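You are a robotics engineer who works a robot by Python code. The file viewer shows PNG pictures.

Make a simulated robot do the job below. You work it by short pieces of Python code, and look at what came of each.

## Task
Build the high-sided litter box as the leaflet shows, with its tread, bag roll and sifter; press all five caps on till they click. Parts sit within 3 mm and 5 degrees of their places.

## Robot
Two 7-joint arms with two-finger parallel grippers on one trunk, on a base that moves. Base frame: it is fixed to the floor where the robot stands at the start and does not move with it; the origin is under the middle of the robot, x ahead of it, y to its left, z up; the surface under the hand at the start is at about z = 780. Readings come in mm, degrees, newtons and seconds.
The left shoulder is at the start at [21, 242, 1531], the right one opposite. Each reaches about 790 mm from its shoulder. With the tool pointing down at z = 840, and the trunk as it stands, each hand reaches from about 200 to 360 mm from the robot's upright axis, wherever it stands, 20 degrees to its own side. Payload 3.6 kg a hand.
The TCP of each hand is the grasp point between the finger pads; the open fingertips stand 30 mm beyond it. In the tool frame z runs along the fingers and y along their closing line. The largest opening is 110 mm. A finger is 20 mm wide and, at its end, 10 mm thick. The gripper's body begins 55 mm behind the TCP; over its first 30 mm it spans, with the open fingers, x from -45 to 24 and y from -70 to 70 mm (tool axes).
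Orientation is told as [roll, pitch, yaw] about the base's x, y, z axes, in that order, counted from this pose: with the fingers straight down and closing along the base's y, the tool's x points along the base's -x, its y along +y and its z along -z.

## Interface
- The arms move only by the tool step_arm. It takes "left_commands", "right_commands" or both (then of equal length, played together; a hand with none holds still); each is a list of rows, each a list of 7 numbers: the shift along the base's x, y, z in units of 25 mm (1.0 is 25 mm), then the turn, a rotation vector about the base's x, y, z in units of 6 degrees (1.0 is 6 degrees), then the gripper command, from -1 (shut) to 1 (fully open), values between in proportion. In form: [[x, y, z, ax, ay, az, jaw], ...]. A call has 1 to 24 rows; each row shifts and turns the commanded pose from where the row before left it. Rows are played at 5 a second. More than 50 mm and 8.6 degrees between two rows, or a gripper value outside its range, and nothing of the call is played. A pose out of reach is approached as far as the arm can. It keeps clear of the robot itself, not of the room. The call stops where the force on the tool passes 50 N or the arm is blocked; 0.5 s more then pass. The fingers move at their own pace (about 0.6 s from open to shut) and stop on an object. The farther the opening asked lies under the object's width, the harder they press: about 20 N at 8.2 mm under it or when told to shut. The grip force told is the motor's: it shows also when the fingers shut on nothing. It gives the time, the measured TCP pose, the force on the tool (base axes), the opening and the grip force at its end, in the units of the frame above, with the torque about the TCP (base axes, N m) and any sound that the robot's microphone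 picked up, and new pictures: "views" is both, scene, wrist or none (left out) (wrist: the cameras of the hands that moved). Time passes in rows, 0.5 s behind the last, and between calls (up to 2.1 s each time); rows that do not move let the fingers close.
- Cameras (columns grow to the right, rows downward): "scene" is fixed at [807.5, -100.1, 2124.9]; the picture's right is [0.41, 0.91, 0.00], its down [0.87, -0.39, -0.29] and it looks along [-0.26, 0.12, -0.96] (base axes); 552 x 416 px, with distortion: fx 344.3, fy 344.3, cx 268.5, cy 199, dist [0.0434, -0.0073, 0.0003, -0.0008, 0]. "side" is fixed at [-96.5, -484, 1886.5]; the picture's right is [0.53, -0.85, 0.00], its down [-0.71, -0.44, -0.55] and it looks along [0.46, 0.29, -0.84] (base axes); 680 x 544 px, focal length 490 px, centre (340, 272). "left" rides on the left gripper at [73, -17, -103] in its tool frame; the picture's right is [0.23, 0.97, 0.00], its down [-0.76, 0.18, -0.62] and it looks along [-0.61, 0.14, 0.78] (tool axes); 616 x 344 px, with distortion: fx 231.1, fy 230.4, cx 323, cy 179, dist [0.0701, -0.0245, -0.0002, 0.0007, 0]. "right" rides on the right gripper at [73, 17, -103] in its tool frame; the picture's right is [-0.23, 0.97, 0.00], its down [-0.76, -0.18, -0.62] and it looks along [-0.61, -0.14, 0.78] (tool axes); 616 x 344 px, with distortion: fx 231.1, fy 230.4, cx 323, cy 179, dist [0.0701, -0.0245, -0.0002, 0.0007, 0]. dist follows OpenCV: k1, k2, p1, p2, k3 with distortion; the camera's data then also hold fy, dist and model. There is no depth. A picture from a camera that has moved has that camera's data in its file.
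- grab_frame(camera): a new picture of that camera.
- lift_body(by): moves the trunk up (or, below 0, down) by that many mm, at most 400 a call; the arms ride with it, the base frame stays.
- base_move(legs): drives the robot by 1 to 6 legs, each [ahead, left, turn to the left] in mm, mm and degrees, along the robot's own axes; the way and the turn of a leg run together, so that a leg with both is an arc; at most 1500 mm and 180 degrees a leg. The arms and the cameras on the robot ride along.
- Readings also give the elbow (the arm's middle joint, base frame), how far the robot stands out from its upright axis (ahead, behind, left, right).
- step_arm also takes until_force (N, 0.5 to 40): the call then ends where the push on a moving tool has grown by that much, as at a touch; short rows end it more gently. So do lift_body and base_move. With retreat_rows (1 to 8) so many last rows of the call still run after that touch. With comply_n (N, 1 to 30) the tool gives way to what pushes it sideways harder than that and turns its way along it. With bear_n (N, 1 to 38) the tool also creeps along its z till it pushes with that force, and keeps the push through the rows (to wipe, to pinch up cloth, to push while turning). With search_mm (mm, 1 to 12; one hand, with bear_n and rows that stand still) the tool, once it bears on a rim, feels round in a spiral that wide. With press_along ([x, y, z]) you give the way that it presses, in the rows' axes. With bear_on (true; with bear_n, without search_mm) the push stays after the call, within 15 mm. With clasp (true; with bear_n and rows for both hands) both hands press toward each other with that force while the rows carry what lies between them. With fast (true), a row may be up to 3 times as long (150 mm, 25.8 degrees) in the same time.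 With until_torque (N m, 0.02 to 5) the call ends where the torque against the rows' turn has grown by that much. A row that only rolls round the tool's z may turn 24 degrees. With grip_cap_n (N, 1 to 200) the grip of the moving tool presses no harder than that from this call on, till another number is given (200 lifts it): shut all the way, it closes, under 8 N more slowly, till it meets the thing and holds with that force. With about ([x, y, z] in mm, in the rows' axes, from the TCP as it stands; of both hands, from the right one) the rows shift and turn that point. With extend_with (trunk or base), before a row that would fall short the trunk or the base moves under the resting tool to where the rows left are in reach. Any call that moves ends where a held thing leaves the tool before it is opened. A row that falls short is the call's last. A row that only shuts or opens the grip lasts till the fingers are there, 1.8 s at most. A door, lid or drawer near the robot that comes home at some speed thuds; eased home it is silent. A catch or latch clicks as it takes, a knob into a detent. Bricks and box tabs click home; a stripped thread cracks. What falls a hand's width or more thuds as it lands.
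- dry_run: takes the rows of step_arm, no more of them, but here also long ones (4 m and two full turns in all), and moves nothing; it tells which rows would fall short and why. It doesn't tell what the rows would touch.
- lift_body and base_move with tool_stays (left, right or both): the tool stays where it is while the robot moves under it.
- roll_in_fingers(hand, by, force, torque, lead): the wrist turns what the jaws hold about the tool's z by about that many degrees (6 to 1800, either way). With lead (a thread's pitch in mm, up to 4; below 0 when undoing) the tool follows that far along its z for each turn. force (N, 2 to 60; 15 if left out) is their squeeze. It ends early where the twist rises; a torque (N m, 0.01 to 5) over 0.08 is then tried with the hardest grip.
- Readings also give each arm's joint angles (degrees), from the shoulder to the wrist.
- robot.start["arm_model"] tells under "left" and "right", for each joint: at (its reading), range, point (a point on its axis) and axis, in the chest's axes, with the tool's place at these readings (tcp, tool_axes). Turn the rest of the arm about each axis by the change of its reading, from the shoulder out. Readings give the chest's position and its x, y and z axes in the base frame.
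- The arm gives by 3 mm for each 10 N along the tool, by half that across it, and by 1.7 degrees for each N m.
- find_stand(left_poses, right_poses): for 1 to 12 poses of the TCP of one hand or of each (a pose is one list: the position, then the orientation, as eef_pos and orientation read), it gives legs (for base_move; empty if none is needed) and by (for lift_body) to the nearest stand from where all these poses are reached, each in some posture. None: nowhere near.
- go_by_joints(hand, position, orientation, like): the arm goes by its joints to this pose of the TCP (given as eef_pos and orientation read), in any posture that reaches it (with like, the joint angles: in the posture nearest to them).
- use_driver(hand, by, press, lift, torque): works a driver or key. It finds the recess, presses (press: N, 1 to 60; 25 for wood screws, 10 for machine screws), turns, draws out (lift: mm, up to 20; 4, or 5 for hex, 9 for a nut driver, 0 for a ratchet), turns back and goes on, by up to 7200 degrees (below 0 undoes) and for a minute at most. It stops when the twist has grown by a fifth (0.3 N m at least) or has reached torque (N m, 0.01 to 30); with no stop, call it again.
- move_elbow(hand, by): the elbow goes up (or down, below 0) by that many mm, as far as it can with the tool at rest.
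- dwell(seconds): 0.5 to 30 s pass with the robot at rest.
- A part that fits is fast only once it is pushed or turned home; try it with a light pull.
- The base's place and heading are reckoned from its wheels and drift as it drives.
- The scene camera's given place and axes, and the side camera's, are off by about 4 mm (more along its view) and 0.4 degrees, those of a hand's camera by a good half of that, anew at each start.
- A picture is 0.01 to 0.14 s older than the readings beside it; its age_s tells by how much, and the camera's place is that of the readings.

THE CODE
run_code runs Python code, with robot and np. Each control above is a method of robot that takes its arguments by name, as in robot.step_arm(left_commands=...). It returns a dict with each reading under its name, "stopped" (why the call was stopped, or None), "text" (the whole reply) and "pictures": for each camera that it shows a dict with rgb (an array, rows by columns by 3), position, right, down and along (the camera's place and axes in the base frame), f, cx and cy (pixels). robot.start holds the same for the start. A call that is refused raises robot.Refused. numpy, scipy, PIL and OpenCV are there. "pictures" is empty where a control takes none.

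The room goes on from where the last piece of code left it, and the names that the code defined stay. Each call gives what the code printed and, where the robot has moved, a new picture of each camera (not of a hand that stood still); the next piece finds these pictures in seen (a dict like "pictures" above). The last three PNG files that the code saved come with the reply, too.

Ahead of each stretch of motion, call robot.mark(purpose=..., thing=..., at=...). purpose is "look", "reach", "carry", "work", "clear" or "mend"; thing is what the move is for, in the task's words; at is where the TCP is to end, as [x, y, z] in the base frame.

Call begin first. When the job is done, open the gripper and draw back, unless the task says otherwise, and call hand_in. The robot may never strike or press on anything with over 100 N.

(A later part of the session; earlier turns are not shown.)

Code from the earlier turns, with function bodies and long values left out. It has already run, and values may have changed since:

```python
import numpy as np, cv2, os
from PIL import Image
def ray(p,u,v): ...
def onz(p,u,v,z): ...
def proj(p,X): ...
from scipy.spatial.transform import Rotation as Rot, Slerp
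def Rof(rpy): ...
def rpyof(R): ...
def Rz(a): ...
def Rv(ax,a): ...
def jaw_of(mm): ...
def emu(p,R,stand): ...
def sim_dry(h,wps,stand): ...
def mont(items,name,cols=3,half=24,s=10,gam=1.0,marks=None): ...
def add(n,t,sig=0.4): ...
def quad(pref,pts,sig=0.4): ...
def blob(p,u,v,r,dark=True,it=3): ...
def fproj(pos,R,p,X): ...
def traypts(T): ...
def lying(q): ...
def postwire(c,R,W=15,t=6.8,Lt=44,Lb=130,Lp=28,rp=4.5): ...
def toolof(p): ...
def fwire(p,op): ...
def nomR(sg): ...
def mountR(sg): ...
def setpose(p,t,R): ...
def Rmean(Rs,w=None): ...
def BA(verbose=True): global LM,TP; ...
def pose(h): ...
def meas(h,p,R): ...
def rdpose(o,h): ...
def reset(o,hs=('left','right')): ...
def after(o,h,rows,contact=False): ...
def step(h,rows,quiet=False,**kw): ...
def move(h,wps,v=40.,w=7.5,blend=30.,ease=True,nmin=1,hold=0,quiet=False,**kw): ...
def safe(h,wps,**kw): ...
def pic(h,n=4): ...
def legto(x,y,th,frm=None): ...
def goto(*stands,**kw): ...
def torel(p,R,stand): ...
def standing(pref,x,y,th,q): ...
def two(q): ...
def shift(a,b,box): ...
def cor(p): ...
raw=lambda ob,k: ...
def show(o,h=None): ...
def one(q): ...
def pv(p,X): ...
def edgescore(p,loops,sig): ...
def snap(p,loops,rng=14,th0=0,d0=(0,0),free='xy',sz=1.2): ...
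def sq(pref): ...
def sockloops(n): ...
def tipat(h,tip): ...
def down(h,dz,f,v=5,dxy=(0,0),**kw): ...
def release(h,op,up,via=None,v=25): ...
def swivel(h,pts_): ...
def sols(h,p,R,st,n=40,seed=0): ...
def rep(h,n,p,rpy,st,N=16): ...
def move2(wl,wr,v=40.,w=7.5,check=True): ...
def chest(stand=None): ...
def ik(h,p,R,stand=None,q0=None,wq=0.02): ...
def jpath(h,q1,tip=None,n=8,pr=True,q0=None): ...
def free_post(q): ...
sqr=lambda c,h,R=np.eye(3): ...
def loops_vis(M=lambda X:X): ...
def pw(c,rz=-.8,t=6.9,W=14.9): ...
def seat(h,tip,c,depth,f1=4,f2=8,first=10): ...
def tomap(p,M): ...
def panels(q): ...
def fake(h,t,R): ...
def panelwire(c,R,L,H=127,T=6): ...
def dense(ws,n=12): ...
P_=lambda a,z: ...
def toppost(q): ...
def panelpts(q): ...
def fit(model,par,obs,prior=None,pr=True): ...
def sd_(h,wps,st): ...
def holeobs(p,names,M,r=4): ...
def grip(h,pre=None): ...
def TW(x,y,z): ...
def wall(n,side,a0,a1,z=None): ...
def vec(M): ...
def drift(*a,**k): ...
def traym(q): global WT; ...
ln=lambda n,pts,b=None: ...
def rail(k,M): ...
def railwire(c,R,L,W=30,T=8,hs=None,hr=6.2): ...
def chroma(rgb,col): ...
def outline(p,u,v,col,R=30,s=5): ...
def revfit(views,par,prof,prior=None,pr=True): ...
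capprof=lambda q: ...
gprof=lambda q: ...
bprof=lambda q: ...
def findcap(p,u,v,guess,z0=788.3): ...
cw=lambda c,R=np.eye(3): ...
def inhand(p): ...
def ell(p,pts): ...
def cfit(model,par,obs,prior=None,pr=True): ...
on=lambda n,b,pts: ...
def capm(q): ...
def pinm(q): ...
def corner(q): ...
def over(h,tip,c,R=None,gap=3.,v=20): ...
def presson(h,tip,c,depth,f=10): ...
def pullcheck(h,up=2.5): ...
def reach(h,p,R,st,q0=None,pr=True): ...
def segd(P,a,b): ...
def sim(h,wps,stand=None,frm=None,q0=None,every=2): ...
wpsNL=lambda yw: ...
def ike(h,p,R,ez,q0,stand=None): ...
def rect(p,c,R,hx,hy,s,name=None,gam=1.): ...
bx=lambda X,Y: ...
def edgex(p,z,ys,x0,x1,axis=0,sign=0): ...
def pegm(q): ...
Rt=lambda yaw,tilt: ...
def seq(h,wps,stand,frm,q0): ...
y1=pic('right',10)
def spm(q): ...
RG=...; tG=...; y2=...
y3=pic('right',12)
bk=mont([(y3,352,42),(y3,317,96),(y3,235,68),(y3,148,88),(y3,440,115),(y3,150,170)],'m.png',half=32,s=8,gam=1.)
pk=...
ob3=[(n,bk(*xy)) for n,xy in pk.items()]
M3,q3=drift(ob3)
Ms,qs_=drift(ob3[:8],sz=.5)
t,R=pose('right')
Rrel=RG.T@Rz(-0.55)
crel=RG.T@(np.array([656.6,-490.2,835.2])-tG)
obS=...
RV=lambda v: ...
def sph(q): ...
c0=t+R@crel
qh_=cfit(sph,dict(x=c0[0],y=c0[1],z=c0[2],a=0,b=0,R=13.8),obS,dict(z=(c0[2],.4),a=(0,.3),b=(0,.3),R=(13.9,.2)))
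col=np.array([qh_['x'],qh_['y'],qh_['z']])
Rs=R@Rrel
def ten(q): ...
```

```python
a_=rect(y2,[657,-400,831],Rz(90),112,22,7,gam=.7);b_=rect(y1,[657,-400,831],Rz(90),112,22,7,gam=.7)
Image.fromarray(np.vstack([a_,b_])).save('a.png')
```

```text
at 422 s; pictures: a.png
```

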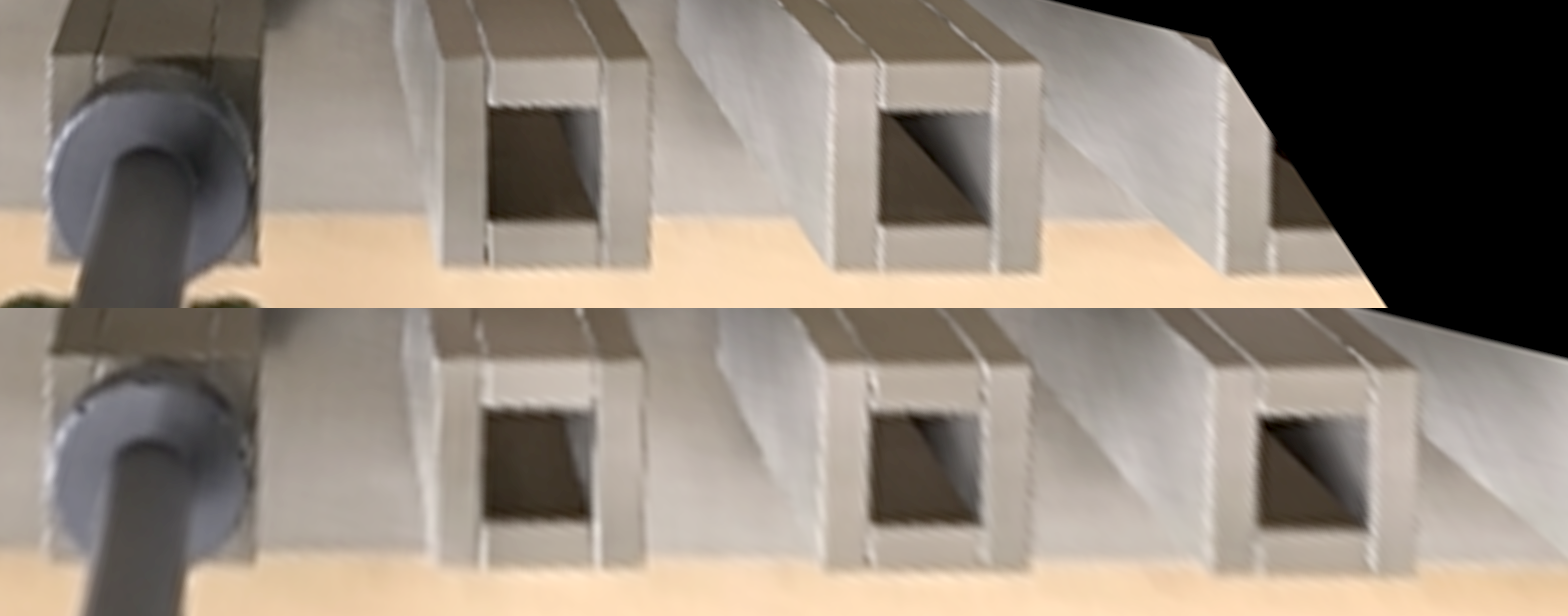

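```python
col=np.array([354.43,218.75,865.2]);sptip=R.T@(col-25.3*Rs[:,2]-t);spcol=R.T@(col-t);print(sptip)
SPc=np.array([322.7,221.25,810.3]);Rp=Rz(89.8)@Rrel.T;print(rpyof(Rp))
o=over('right',sptip,SPc,Rp,gap=3);show(o,'right')
y4=pic('right',12);print(tipat('right',sptip))
bk=mont([(y4,316,80)],'m.png',half=34,s=14)
```

```text
[24.13 -0.25 66.95]
[ -0.13 -20.19  89.71]
t=423.4 stop=None base=[49.5, -59.7, 39.0] chestz=1295
 right p=[321.9, 220.6, 885.2] rpy=[-0.1, -20.1, 89.7] F=[0.0, -0.4, -0.2] T=[0.0, -0.03, 0.01] open=12.0 grip=20.1 q=[61, 13, -95, 96, 65, -77, 62] elb=[466, -90, 1124]
[322.52 221.46 813.48]
at 423 s; pictures: scene, right, side, m.png
```

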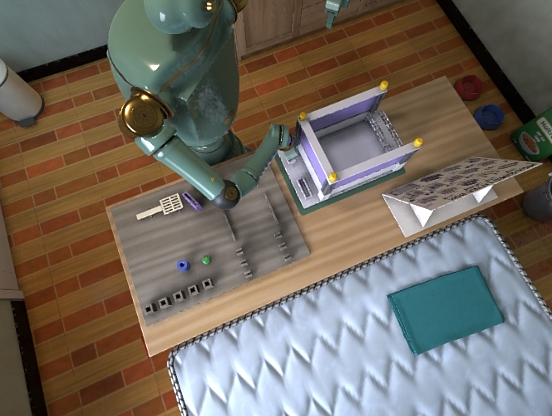

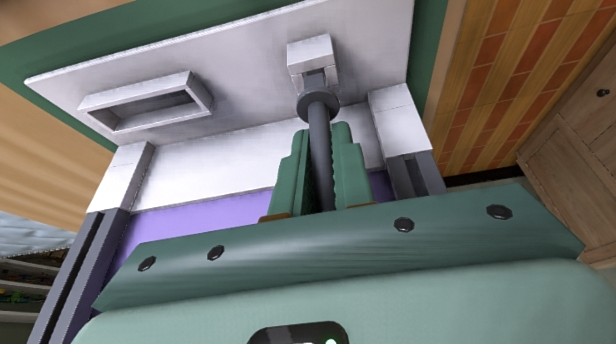

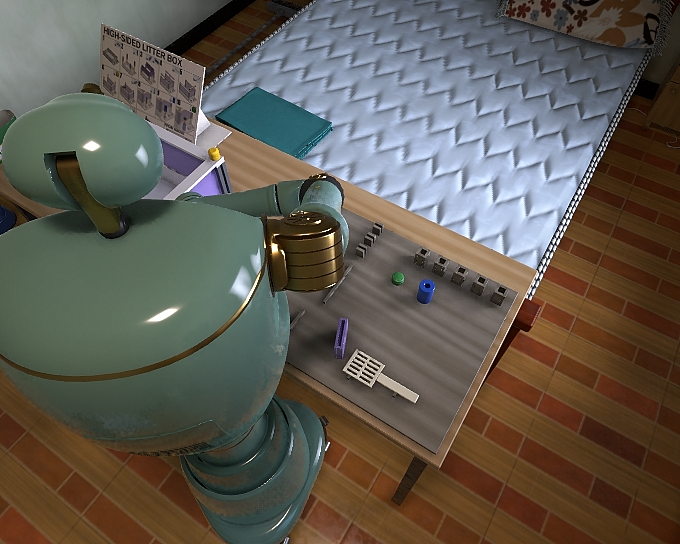

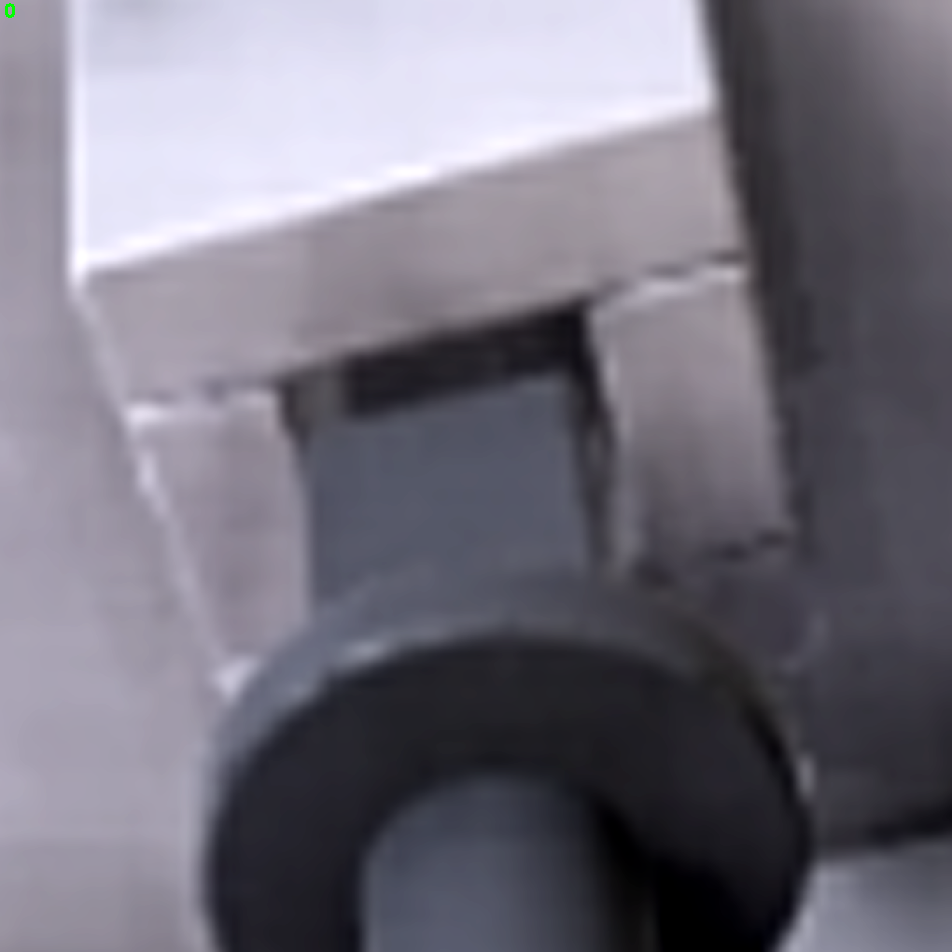

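```python
ob4=[(n,bk(*xy)) for n,xy in {'SPi0':(587,300),'SPi3':(273,385),'SPo0':(715,105),'SPo3':(73,280)}.items()]
bk2=mont([(y4,200,88),(y4,100,108),(y4,408,148),(y4,110,205)],'m.png',half=32,s=8,cols=2)
M4,q4=drift(ob4,sz=.3);print(M4(LM['SPc']))
tp=tipat('right',sptip)
for xy in [(303,437),(572,368)]:
    A=bk(*xy);print(onz(cor(y4),A[1],A[2],tp[2]))
print(M4(LM['SPi3']),M4(LM['SPi0']))
```

```text
{'dx': '-3.01±0.17', 'dy': '3.29±0.25', 'th': '0.71±0.70', 'dz': '0.03±0.30'} res [0.8, 1.0, 0.1, 0.4]
[322.17 221.52 810.07]
[328.93 214.72 813.48]
[315.65 214.75 813.48]
[329.47 214.17 810.07] [314.82 214.23 810.07]
at 423 s; pictures: m.png
```

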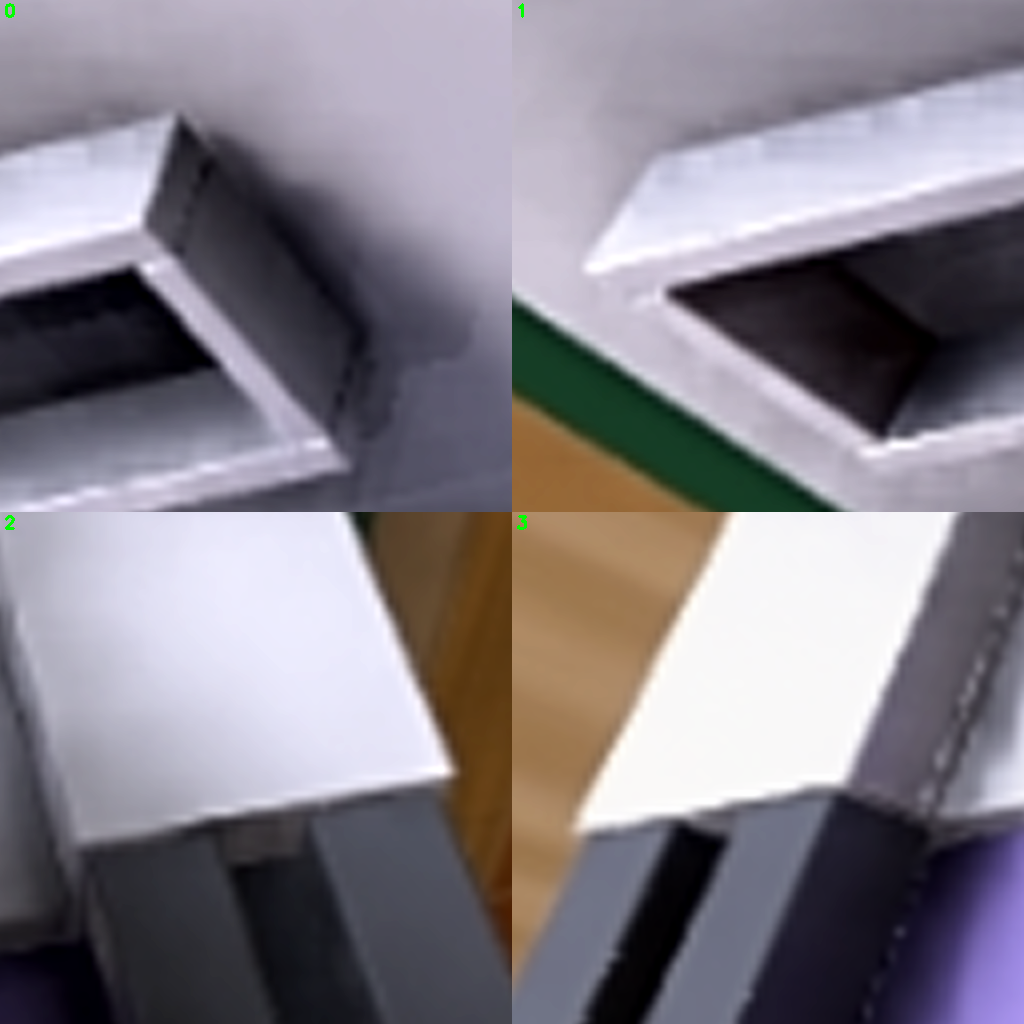

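```python
t,R=pose('right')
o=move('right',[(t+[-0.15,0,-2],R,None),(t+[-0.15,0,-29],R,None)],v=4,blend=0,ease=False,until_force=5)
print(tipat('right',sptip),tipat('right',spcol))
y5=pic('right',10)
bk=mont([(y5,316,95)],'m.png',half=34,s=14)
```

```text
t=425.7 stop=stopped in row 8 (right hand): the force on the tool changed by as much as was asked; the commanded pose now l base=[49.5, -59.7, 39.0] chestz=1295
 right p=[322.6, 221.5, 860.6] rpy=[-0.2, -20.3, 89.6] F=[0.7, -0.2, 1.8] T=[-0.04, 0.03, 0.01] open=12.0 grip=20.1 q=[58, 12, -96, 91, 62, -74, 59] elb=[457, -89, 1110]
 est [322.6  221.5  860.58] [ -0.2 -20.3  89.6]
[323.08 222.09 789.42] [323.05 222.05 814.72]
at 426 s; pictures: scene, right, side, m.png
```

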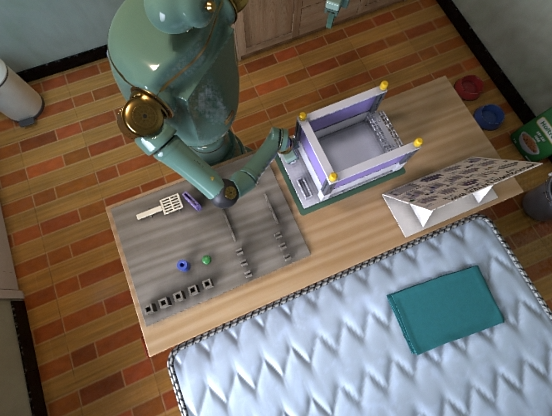

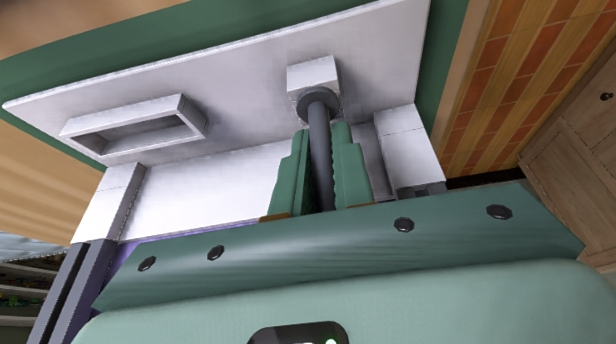

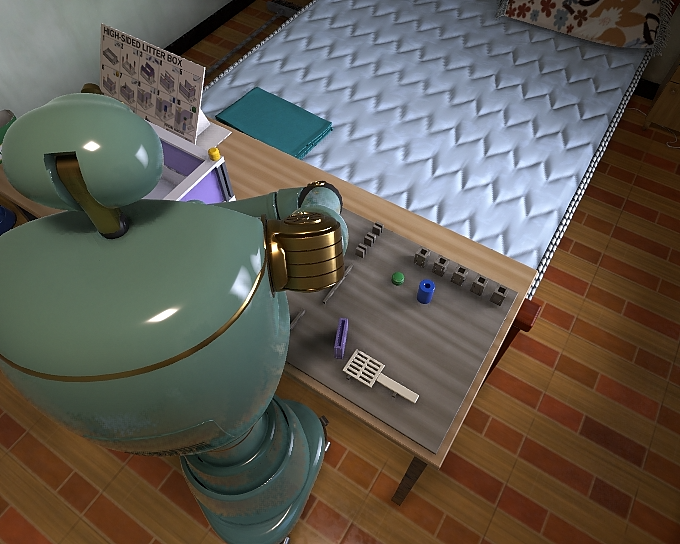

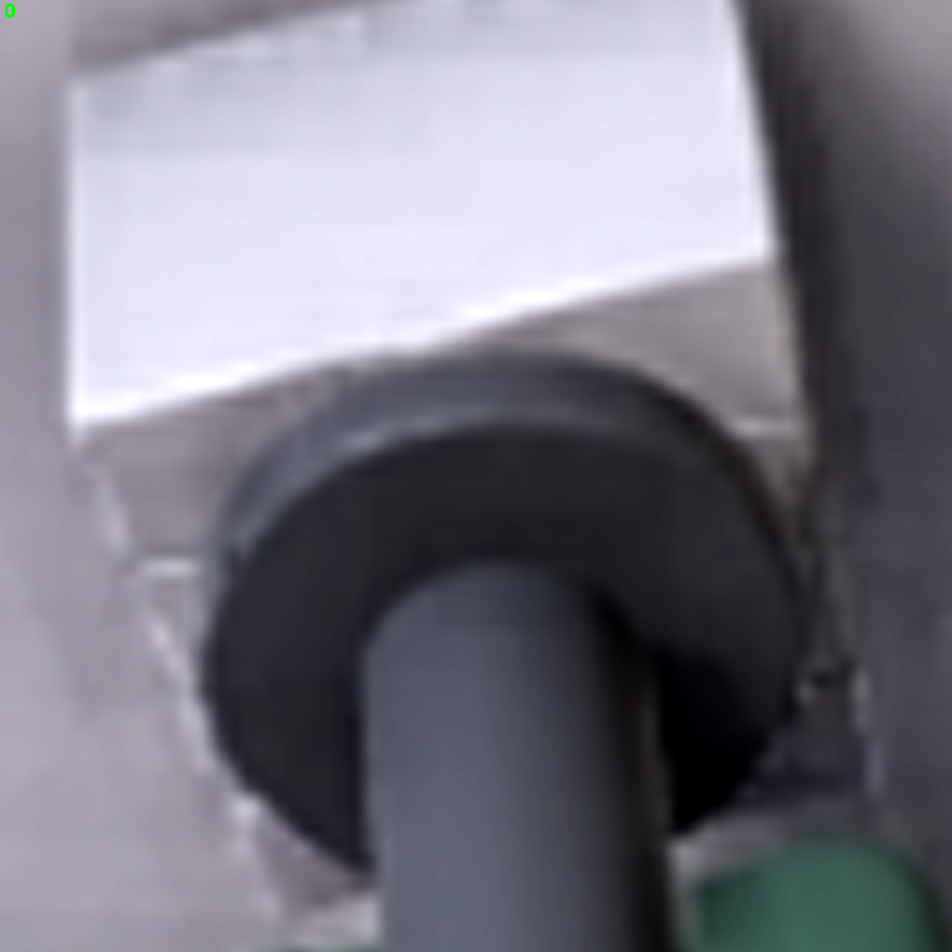

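```python
robot.mark(purpose='clear',thing='spindle in its socket',at=[323,195,930])
release('right',40,0)
t,R=pose('right')
robot.mark(purpose='reach',thing='bag roll',at=[561,-328,835])
Rg=Rt(12,20)
w=[(t-R[:,2]*72,R,None),([470,-20,965],Rt(60,20),jaw_of(55)),([520,-290,945],Rt(20,20),None),(np.array([561,-328,835])-Rg[:,2]*72,Rg,jaw_of(66))]
o=safe('right',w,blend=35)
y6=pic('right',12)
u,v=proj(cor(y6),np.array([561,-328,820]))[0];print(u,v)
bk=mont([(y6,u,v)],'m.png',half=56,s=9,gam=.8)
```

```text
t=431.2 stop=None base=[49.5, -59.7, 39.0] chestz=1295
 right p=[534.8, -334.3, 900.6] rpy=[0.3, -19.9, 11.8] F=[0.3, -0.6, -0.3] T=[-0.01, 0.03, 0.01] open=66.0 grip=0.0 q=[53, 105, -109, 122, 32, -34, 98] elb=[398, -488, 1323]
 est [ 535.54 -333.89  901.32] [  0.23 -19.92  11.85]
322.71459710235695 101.93159925858194
at 431 s; pictures: scene, right, side, m.png
```

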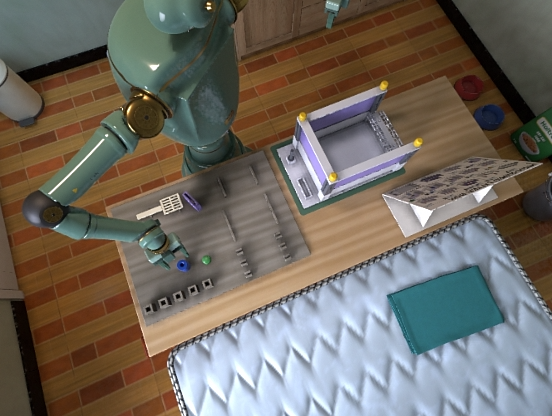

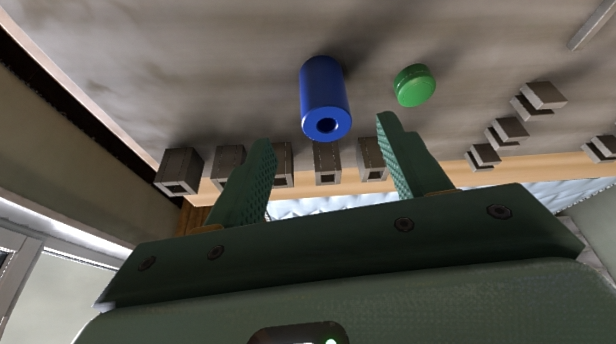

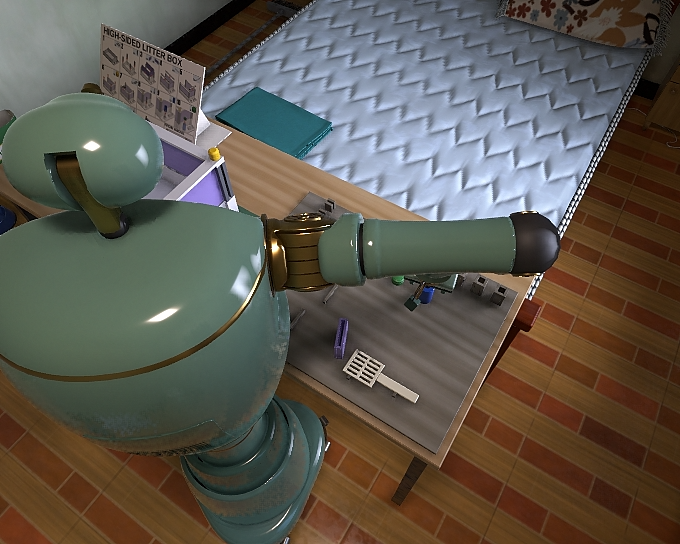

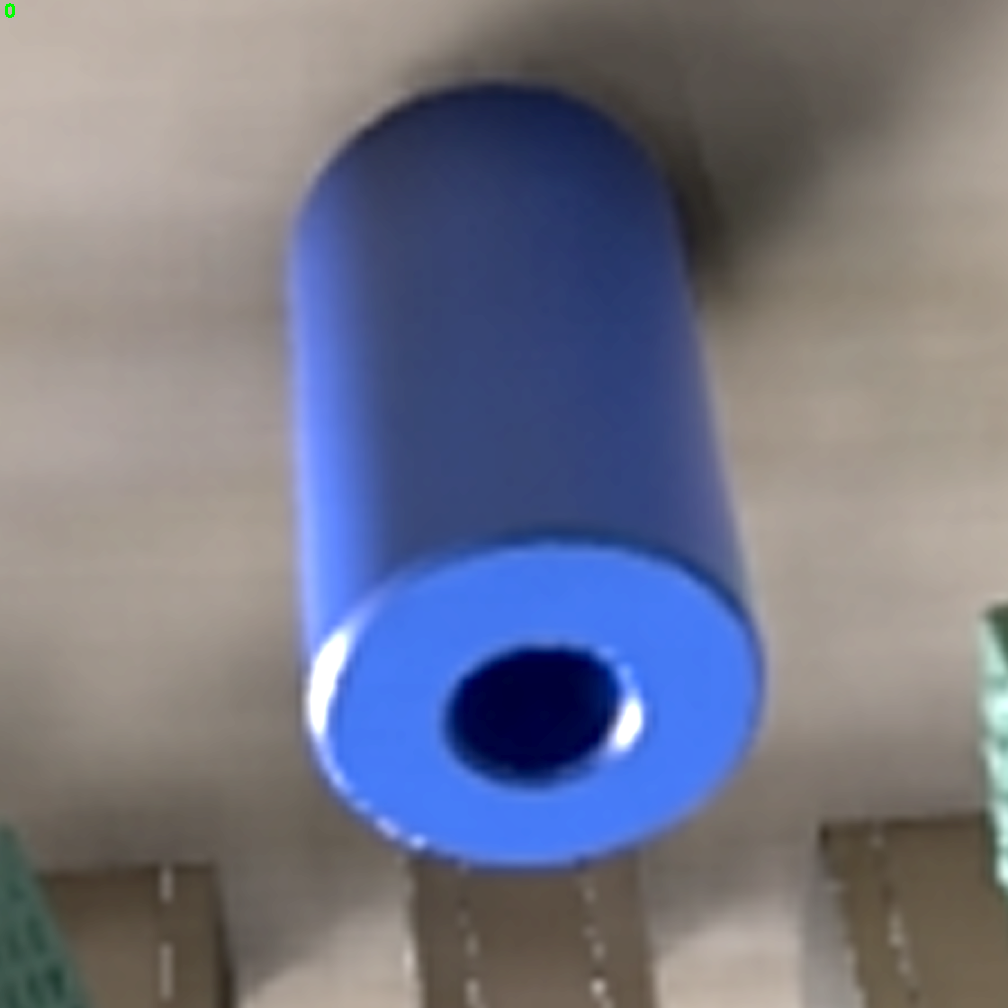

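```python
def rollm(q):
    c=np.array([q['x'],q['y'],q['z0']]);return dict(top=(c+[0,0,q['H']-.5],q['R']-.2),bore=(c+[0,0,q['H']],q['r']),bot=(c+[0,0,.5],q['R']-.2))
obR=on('top',bk,[(305,705),(330,630),(420,560),(550,533),(680,560),(750,625),(766,690),(720,785),(620,852),(520,868),(410,848),(335,785)])+on('bore',bk,[(444,715),(480,665),(550,644),(615,660),(640,712),(605,765),(535,788),(470,765)])+on('bot',bk,[(495,82),(400,105),(320,175),(590,100),(660,170)])
qr_=cfit(rollm,dict(x=561,y=-328,z0=788,H=58,R=19,r=7),obR,dict(z0=(788,.5)))
rect(y6,[657,-380,831],Rz(90),130,22,6,'a.png',gam=.7)
bk2=mont([(y6,414,86)],'m.png',half=30,s=14,gam=.8)
```

```text
{'x': '560.06±0.47', 'y': '-327.31±0.13', 'z0': '788.00±0.50', 'H': '59.16±0.40', 'R': '19.21±0.18', 'r': '8.16±0.15'} res [0.6, 0.8, 0.3, -0.4, -0.4, -0.3, -0.1, -0.2, 0.2, 0.1, 0.2, -0.2, -0.2, -0.1, 0.0, 0.4, 0.3, 0.0, 0.0, -0.5, -0.1, -0.2, -0.1, 0.5, 0.2]
at 431 s; pictures: a.png, m.png
```

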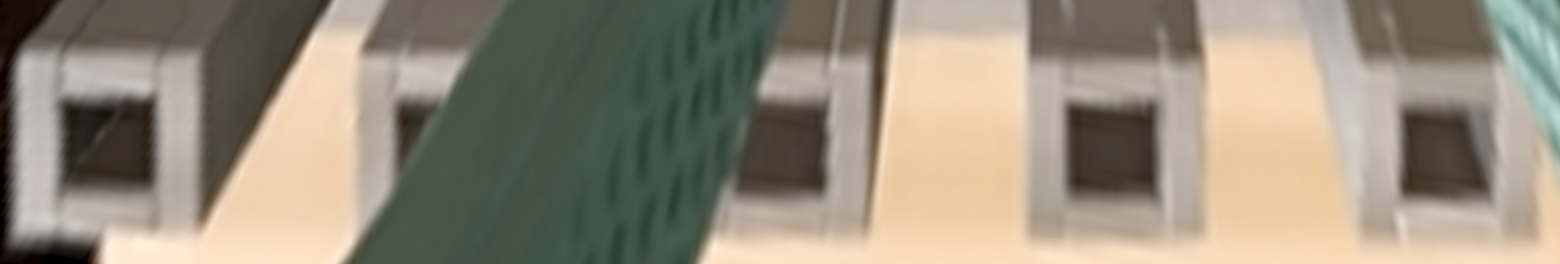

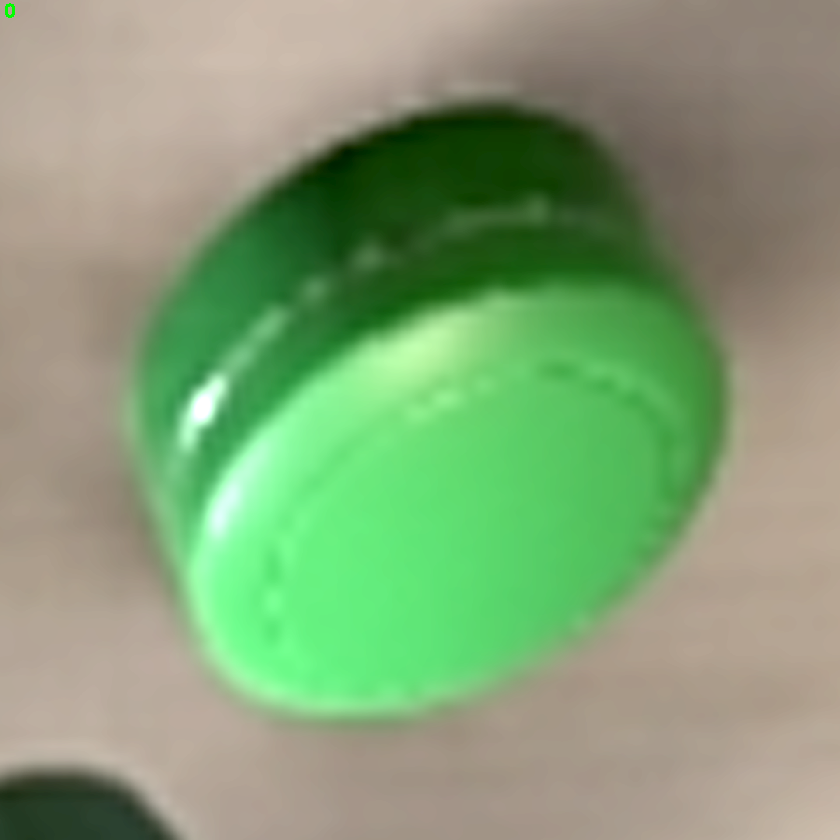

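```python
c=np.array([559.3,-327.4,836])
o=safe('right',[(c-Rg[:,2]*28,Rg,jaw_of(58)),(c,Rg,jaw_of(52))],v=22,until_force=6,quiet=True)
assert not o['stopped']
o=grip('right',45)
y7=pic('right',8);tG,RG=pose('right')
robot.mark(purpose='carry',thing='bag roll onto the spindle',at=[322,221,862])
w=[(tG+[-3,0,70],RG,None),([490,-80,965],Rt(55,20),None),([410,150,960],Rt(85,20),None),([366,220,948],Rt(89.5,20),None)]
o=safe('right',w,blend=45)
y8=pic('right',12)
u,v=proj(cor(y8),np.array([322.3,221.5,880]))[0];print(u,v)
bk=mont([(y8,u,v),(y8,322,150)],'m.png',half=64,s=6,cols=2,gam=.8)
```

```text
t=436.0 stop=None base=[49.5, -59.7, 39.0] chestz=1295
 right p=[559.3, -327.5, 835.5] rpy=[-0.5, -19.9, 12.1] F=[0.08, -0.18, 0.09] T=[-0.01, -0.02, 0.01] open=37.0 grip=20.5 q=[53, 91, -114, 108, 23, -32, 109] elb=[440, -459, 1273]
 est [ 559.47 -327.03  836.07] [ -0.09 -19.96  12.04]
t=440.4 stop=None base=[49.5, -59.7, 39.0] chestz=1295
 right p=[366.2, 219.7, 948.4] rpy=[-0.1, -20.1, 89.6] F=[0.0, 0.2, -0.6] T=[-0.02, 0.0, -0.02] open=36.9 grip=20.2 q=[70, 18, -93, 100, 76, -80, 59] elb=[499, -96, 1168]
 est [366.11 219.84 948.21] [ -0.07 -20.07  89.57]
380.87111331250827 70.17754976468021
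at 440 s; pictures: scene, right, side, m.png
```

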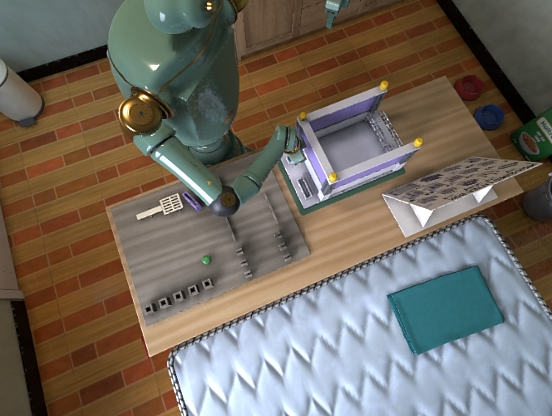

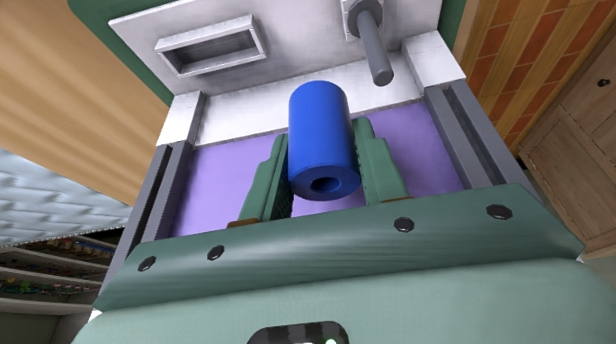

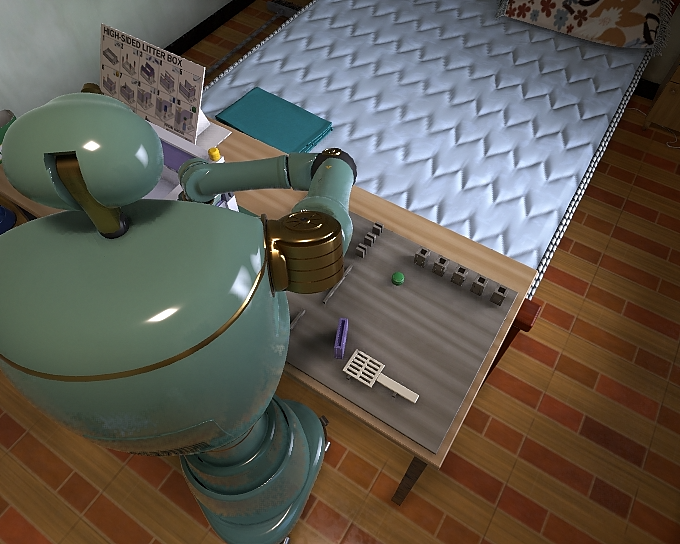

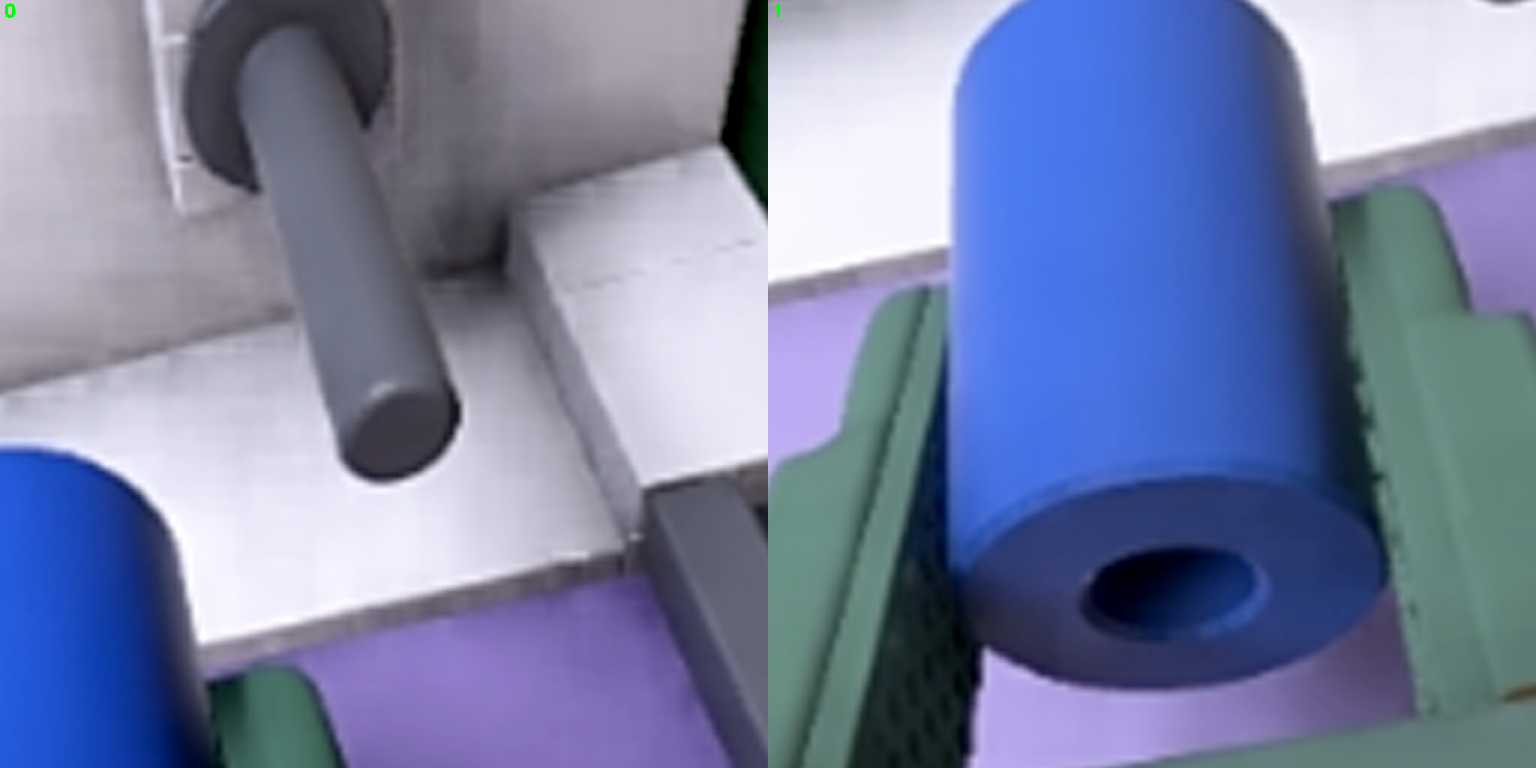

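```python
t,R=pose('right')
obs=on('col',bk,[(185,90),(200,155),(245,187),(388,50),(372,118)])+on('foot',bk,[(241,70),(262,35),(290,25)])+on('sh',bk,[(337,450),(352,475),(385,484),(430,468),(455,435),(460,405),(385,378),(350,402)])
qs=cfit(spm,dict(x=322.3,y=221.5,z=814.4,R=13.7,t=4,r=6,H=74.4,rt=5,dx=0,dy=0),obs,dict(z=(814.4,.4),H=(74.4,.5),R=(13.75,.1),r=(6,.1),t=(4,.1),rt=(5,.1)))
Rrel=RG.T;Rs=R@Rrel;c0=t+R@RG.T@(np.array([559.3,-327.4,789.3])-tG);print('pred bottom',c0,Rs[:,2])
def rollh(q):
    Rq=Rs@RV([q['a'],q['b'],0]);c=np.array([q['x'],q['y'],q['z0']]);z=Rq[:,2]
    return dict(top=(c+z*(q['H']-.5),q['R']-.2,Rq),bore=(c+z*q['H'],q['r'],Rq),bot=(c+z*.5,q['R']-.2,Rq))
obR=on('top',bk,[(952,585),(1000,520),(1100,476),(1200,464),(1310,485),(1382,560),(1350,632),(1260,675),(1160,689),(1060,676),(985,642)])+on('bore',bk,[(1080,598),(1120,557),(1180,545),(1240,553),(1270,585),(1235,628),(1170,641),(1105,628)])+on('bot',bk,[(58,450),(110,468),(155,505),(10,448),(958,90),(985,30),(1285,45)])
qh_=cfit(rollh,dict(x=c0[0],y=c0[1],z0=c0[2],H=58.7,R=19.05,r=8,a=0,b=0),obR,dict(z0=(c0[2],.6),H=(58.7,.5),R=(19.05,.12),a=(0,.4),b=(0,.4)))
```

```text
{'x': '322.58±0.19', 'y': '221.08±0.31', 'z': '814.41±0.40', 'R': '13.66±0.13', 't': '4.00±0.10', 'r': '6.42±0.12', 'H': '74.55±0.53', 'rt': '5.00±0.10', 'dx': '-0.02±0.26', 'dy': '0.09±0.52'} res [-0.3, -0.1, -0.2, -0.5, -0.1, -0.1, 0.2, -0.3, 0.0, 0.1, 0.2, 0.4, 0.1, 0.1, 0.3, 0.6]
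pred bottom [366.76 219.66 901.96] [ 0. -0.  1.]
{'x': '365.89±0.20', 'y': '219.48±0.73', 'z0': '901.37±0.73', 'H': '58.73±0.38', 'R': '18.76±0.24', 'r': '8.12±0.14', 'a': '0.08±0.19', 'b': '0.32±0.30'} res [0.3, -0.1, 0.0, -0.0, -0.8, -1.7, 0.2, 0.4, 0.1, -0.5, -0.6, -0.2, 0.1, 0.0, 0.2, 0.1, 0.3, -0.1, -0.4, 0.2, 0.2, 0.0, -0.2, -0.1, 0.4, -0.8]
at 440 s; pictures: none, as the robot has not moved
```

```python
rollb=R.T@(np.array([366.1,219.55,901.6])-t);rod=np.array([322.5,221.3,889.])
Rp=Rt(89.5,20)
o=over('right',rollb,rod,Rp,gap=3.5)
t,R=pose('right');d=rod-tipat('right',rollb);print('off',d);dz=d[2];d[2]=0
o=move('right',[(t+d+[0,0,dz+1.5],Rp,None),(t+d+[0,0,dz-81],Rp,None)],v=5,blend=0,ease=False,until_force=4)
print(tipat('right',rollb))
```

```text
off [ 0.35  0.03 -3.29]
t=445.5 stop=stopped in row 17 (right hand): the force on the tool changed by as much as was asked; the commanded pose now  base=[49.5, -59.7, 39.0] chestz=1295
 right p=[321.7, 221.1, 864.4] rpy=[-0.2, -20.1, 89.6] F=[-0.4, -0.5, -0.3] T=[-0.02, -0.04, 0.04] open=36.9 grip=20.2 q=[60, 12, -98, 92, 63, -73, 60] elb=[462, -86, 1119]
 est [321.7  221.1  864.36] [ -0.2 -20.1  89.6]
[321.46 220.57 817.55]
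at 446 s; pictures: scene, right, side
```

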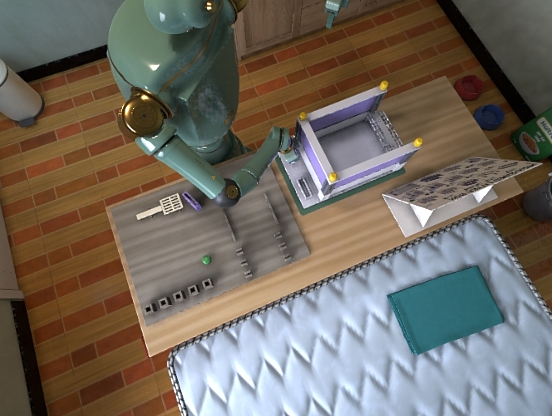

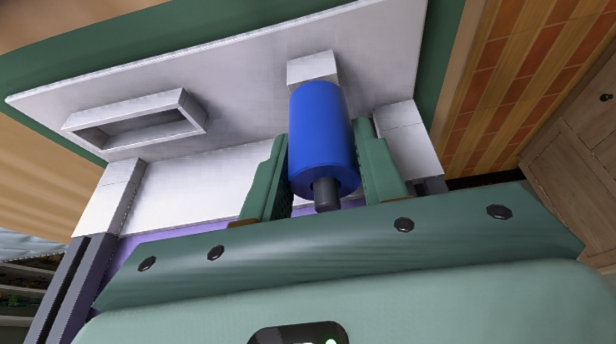

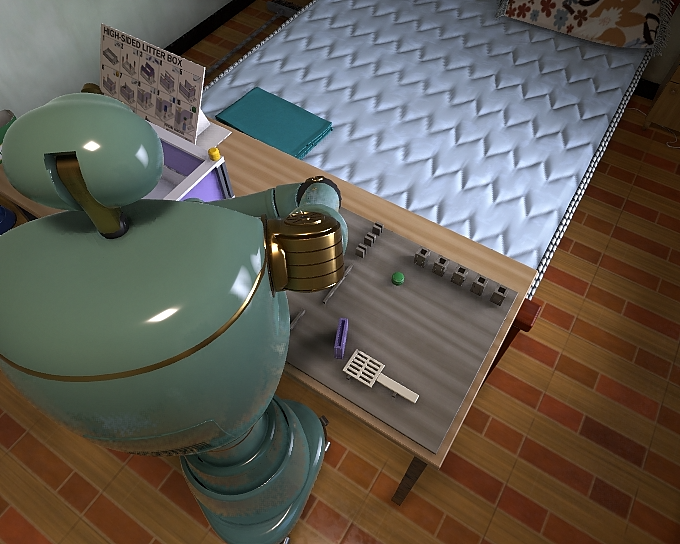

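```python
o=down('right',4,3,v=1.5);print(tipat('right',rollb))
robot.mark(purpose='clear',thing='bag roll on the spindle',at=[322,196,930])
release('right',58,0)
y9=pic('right',8)
t,R=pose('right')
robot.mark(purpose='reach',thing='green cap',at=[569,-245,822])
Rg=Rt(20,20)
obs=on('top',bk2,[(268,600),(300,500),(420,405),(550,368),(640,390),(672,460)])+on('ring',bk2,[(190,590),(250,455),(380,330),(560,280),(680,305),(728,400),(690,520),(560,650),(370,720),(230,685)])+on('bot',bk2,[(130,400),(175,280),(300,170),(480,100),(590,135)])
qg=cfit(capm,dict(x=570,y=-245,z0=789.3,H=19,r=12,R=16,ch=3),obs,dict(z0=(789.3,.4)))
gc=np.array([qg['x'],qg['y'],qg['z0']])
w=[(t-R[:,2]*72,R,None),([470,0,960],Rt(60,20),None),([535,-220,920],Rt(28,20),None),(gc+[0,0,14]-Rg[:,2]*72,Rg,jaw_of(58))]
o=safe('right',w,blend=35)
y10=pic('right',12)
u,v=proj(cor(y10),gc+[0,0,10])[0];print(u,v)
bk=mont([(y10,u,v),(y9,322,150)],'m.png',half=40,s=9,gam=.8,cols=2)
```

```text
t=446.5 stop=stopped in row 2 (right hand): the force on the tool changed by as much as was asked; the commanded pose now l base=[49.5, -59.7, 39.0] chestz=1295
 right p=[321.7, 221.1, 863.9] rpy=[-0.2, -20.1, 89.6] F=[0.1, -1.4, 0.9] T=[-0.09, 0.0, -0.02] open=36.9 grip=19.8 q=[60, 12, -97, 92, 63, -73, 60] elb=[462, -86, 1119]
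 est [321.7  221.1  863.89] [ -0.2 -20.1  89.6]
[321.46 220.57 817.08]
{'x': '569.18±0.47', 'y': '-245.27±0.33', 'z0': '789.30±0.40', 'H': '19.46±0.58', 'r': '11.88±0.21', 'R': '15.86±0.16', 'ch': '2.50±0.46'} res [-0.2, 0.2, -0.1, -0.0, 0.2, -0.0, 0.0, -0.5, 0.2, -0.1, 0.2, -0.2, -0.3, -0.1, 0.2, 0.3, -0.1, 0.1, -0.4, 0.4, -0.0]
t=451.7 stop=None base=[49.5, -59.7, 39.0] chestz=1295
 right p=[546.5, -255.2, 869.4] rpy=[0.5, -20.1, 19.9] F=[-0.3, -0.3, -0.2] T=[0.01, 0.04, -0.01] open=57.8 grip=0.0 q=[46, 91, -100, 120, 33, -42, 99] elb=[445, -458, 1276]
 est [ 546.3  -254.56  870.06] [  0.5 -20.1  19.9]
323.3648325282293 109.02170780175848
at 452 s; pictures: scene, right, side, m.png
```

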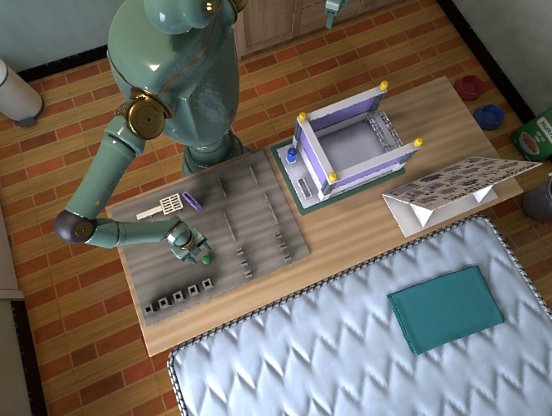

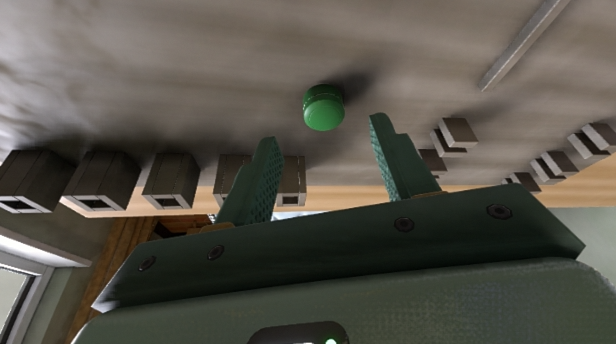

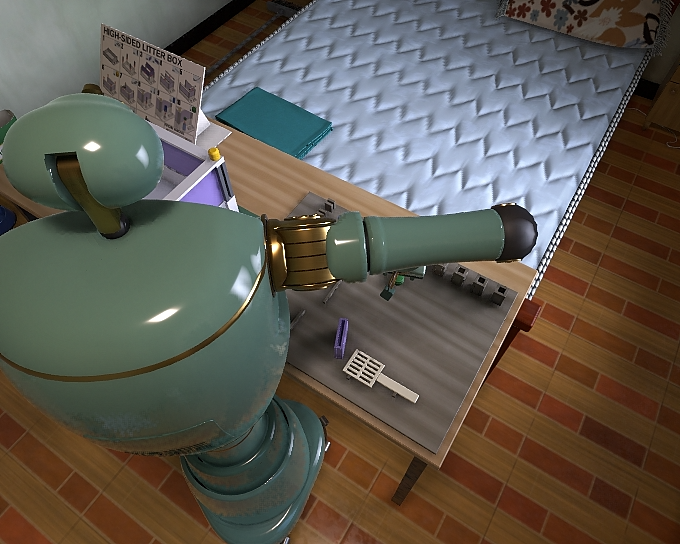

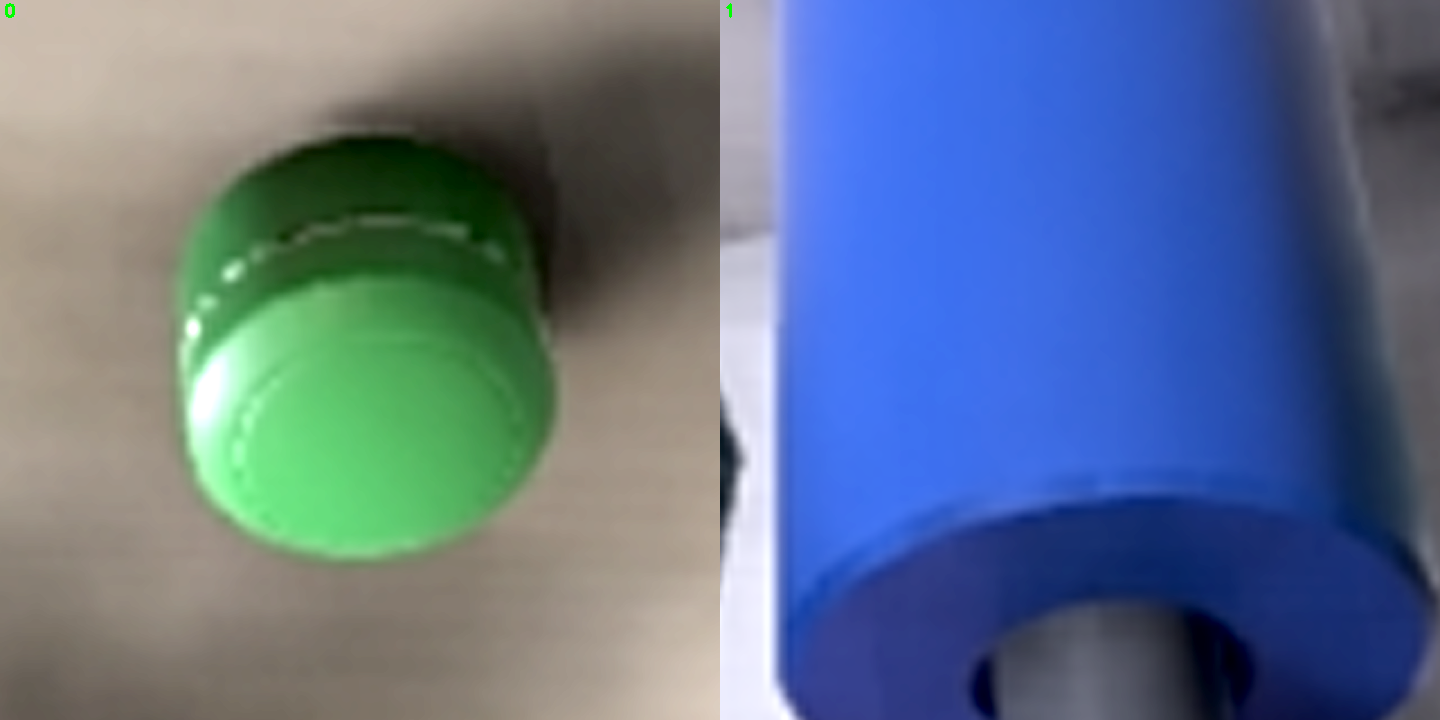

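```python
obs2=on('top',bk,[(237,450),(270,380),(380,338),(480,360),(522,420),(505,475)])+on('ring',bk,[(186,410),(230,335),(300,292),(390,276),(490,300),(556,390),(525,480),(450,540),(350,561),(250,530),(205,480)])+on('bot',bk,[(180,290),(205,215),(280,155),(370,134),(460,155),(515,210)])
qg=cfit(capm,dict(x=570,y=-245,z0=787.6,H=19,r=12,R=16,ch=3),obs2,dict(z0=(787.8,.4)))
qg2=cfit(capm,dict(x=570,y=-245,z0=787.6,H=19,r=12,R=16,ch=3),obs+obs2,dict(z0=(787.8,1.)))
```

```text
{'x': '570.89±0.43', 'y': '-244.98±0.15', 'z0': '787.80±0.40', 'H': '20.04±0.49', 'r': '12.13±0.21', 'R': '15.89±0.14', 'ch': '2.65±0.43'} res [-0.2, -0.0, -0.2, 0.3, 0.6, -0.2, 0.5, 0.2, -0.0, -0.2, -0.0, -0.1, -0.5, 0.0, 0.3, 0.1, -0.3, 0.1, -0.0, -0.2, 0.0, 0.2, -0.1]
{'x': '569.44±0.41', 'y': '-245.27±0.19', 'z0': '789.34±0.57', 'H': '19.65±0.42', 'r': '12.00±0.15', 'R': '15.76±0.11', 'ch': '2.50±0.34'} res [-0.3, 0.3, 0.2, 0.3, 0.4, -0.1, 0.1, -0.2, 0.7, 0.5, 0.7, 0.1, -0.4, -0.3, -0.1, 0.1, 0.0, 0.3, -0.1, 0.8, 0.4, -0.2, -0.3, -0.7, -0.0, 0.5, -0.0, 0.5, -0.1, -0.3, -0.5, -0.4, -0.2, -0.4, 0.2, 0.5, 0.2, -0.1, 0.1, -0.2, -0.4, -0.2, -0.1, -0.3]
at 452 s; pictures: none, as the robot has not moved
```

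```python
c=np.array([570.3,-245.1,823])-Rz(20)@[7,0,0]
o=safe('right',[(c-Rg[:,2]*22,Rg,jaw_of(50)),(c,Rg,jaw_of(46))],v=18,until_force=6,quiet=True)
assert not o['stopped']
o=grip('right',38)
y11=pic('right',8);tG,RG=pose('right')
robot.mark(purpose='carry',thing='green cap onto the spindle',at=[322,214,914])
w=[(tG+[-8,0,70],RG,None),([490,-50,950],Rt(58,20),None),([410,150,945],Rt(85,20),None),([362,213,936],Rt(89.5,20),None)]
o=safe('right',w,blend=45)
y12=pic('right',12)
u,v=proj(cor(y12),np.array([322.3,221.5,880]))[0];print(u,v)
bk=mont([(y12,u,v),(y12,320,128)],'m.png',half=40,s=9,cols=2,gam=.8)
```

```text
t=455.6 stop=None base=[49.5, -59.7, 39.0] chestz=1295
 right p=[564.4, -245.7, 824.3] rpy=[-0.2, -20.0, 19.7] F=[0.16, 0.0, -0.08] T=[0.04, 0.02, -0.04] open=31.0 grip=20.4 q=[44, 83, -100, 109, 30, -40, 102] elb=[464, -429, 1236]
 est [ 563.81 -247.03  823.25] [ -0.2 -20.   19.7]
t=459.6 stop=None base=[49.5, -59.7, 39.0] chestz=1296
 right p=[361.3, 213.1, 935.2] rpy=[0.1, -19.9, 89.6] F=[0.1, 0.8, -0.4] T=[-0.01, 0.01, 0.02] open=30.5 grip=20.2 q=[69, 19, -95, 101, 74, -78, 60] elb=[498, -103, 1165]
 est [361.63 213.05 935.58] [  0.07 -19.93  89.57]
376.9943020659931 94.02704536671482
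at 460 s; pictures: scene, right, side, m.png
```

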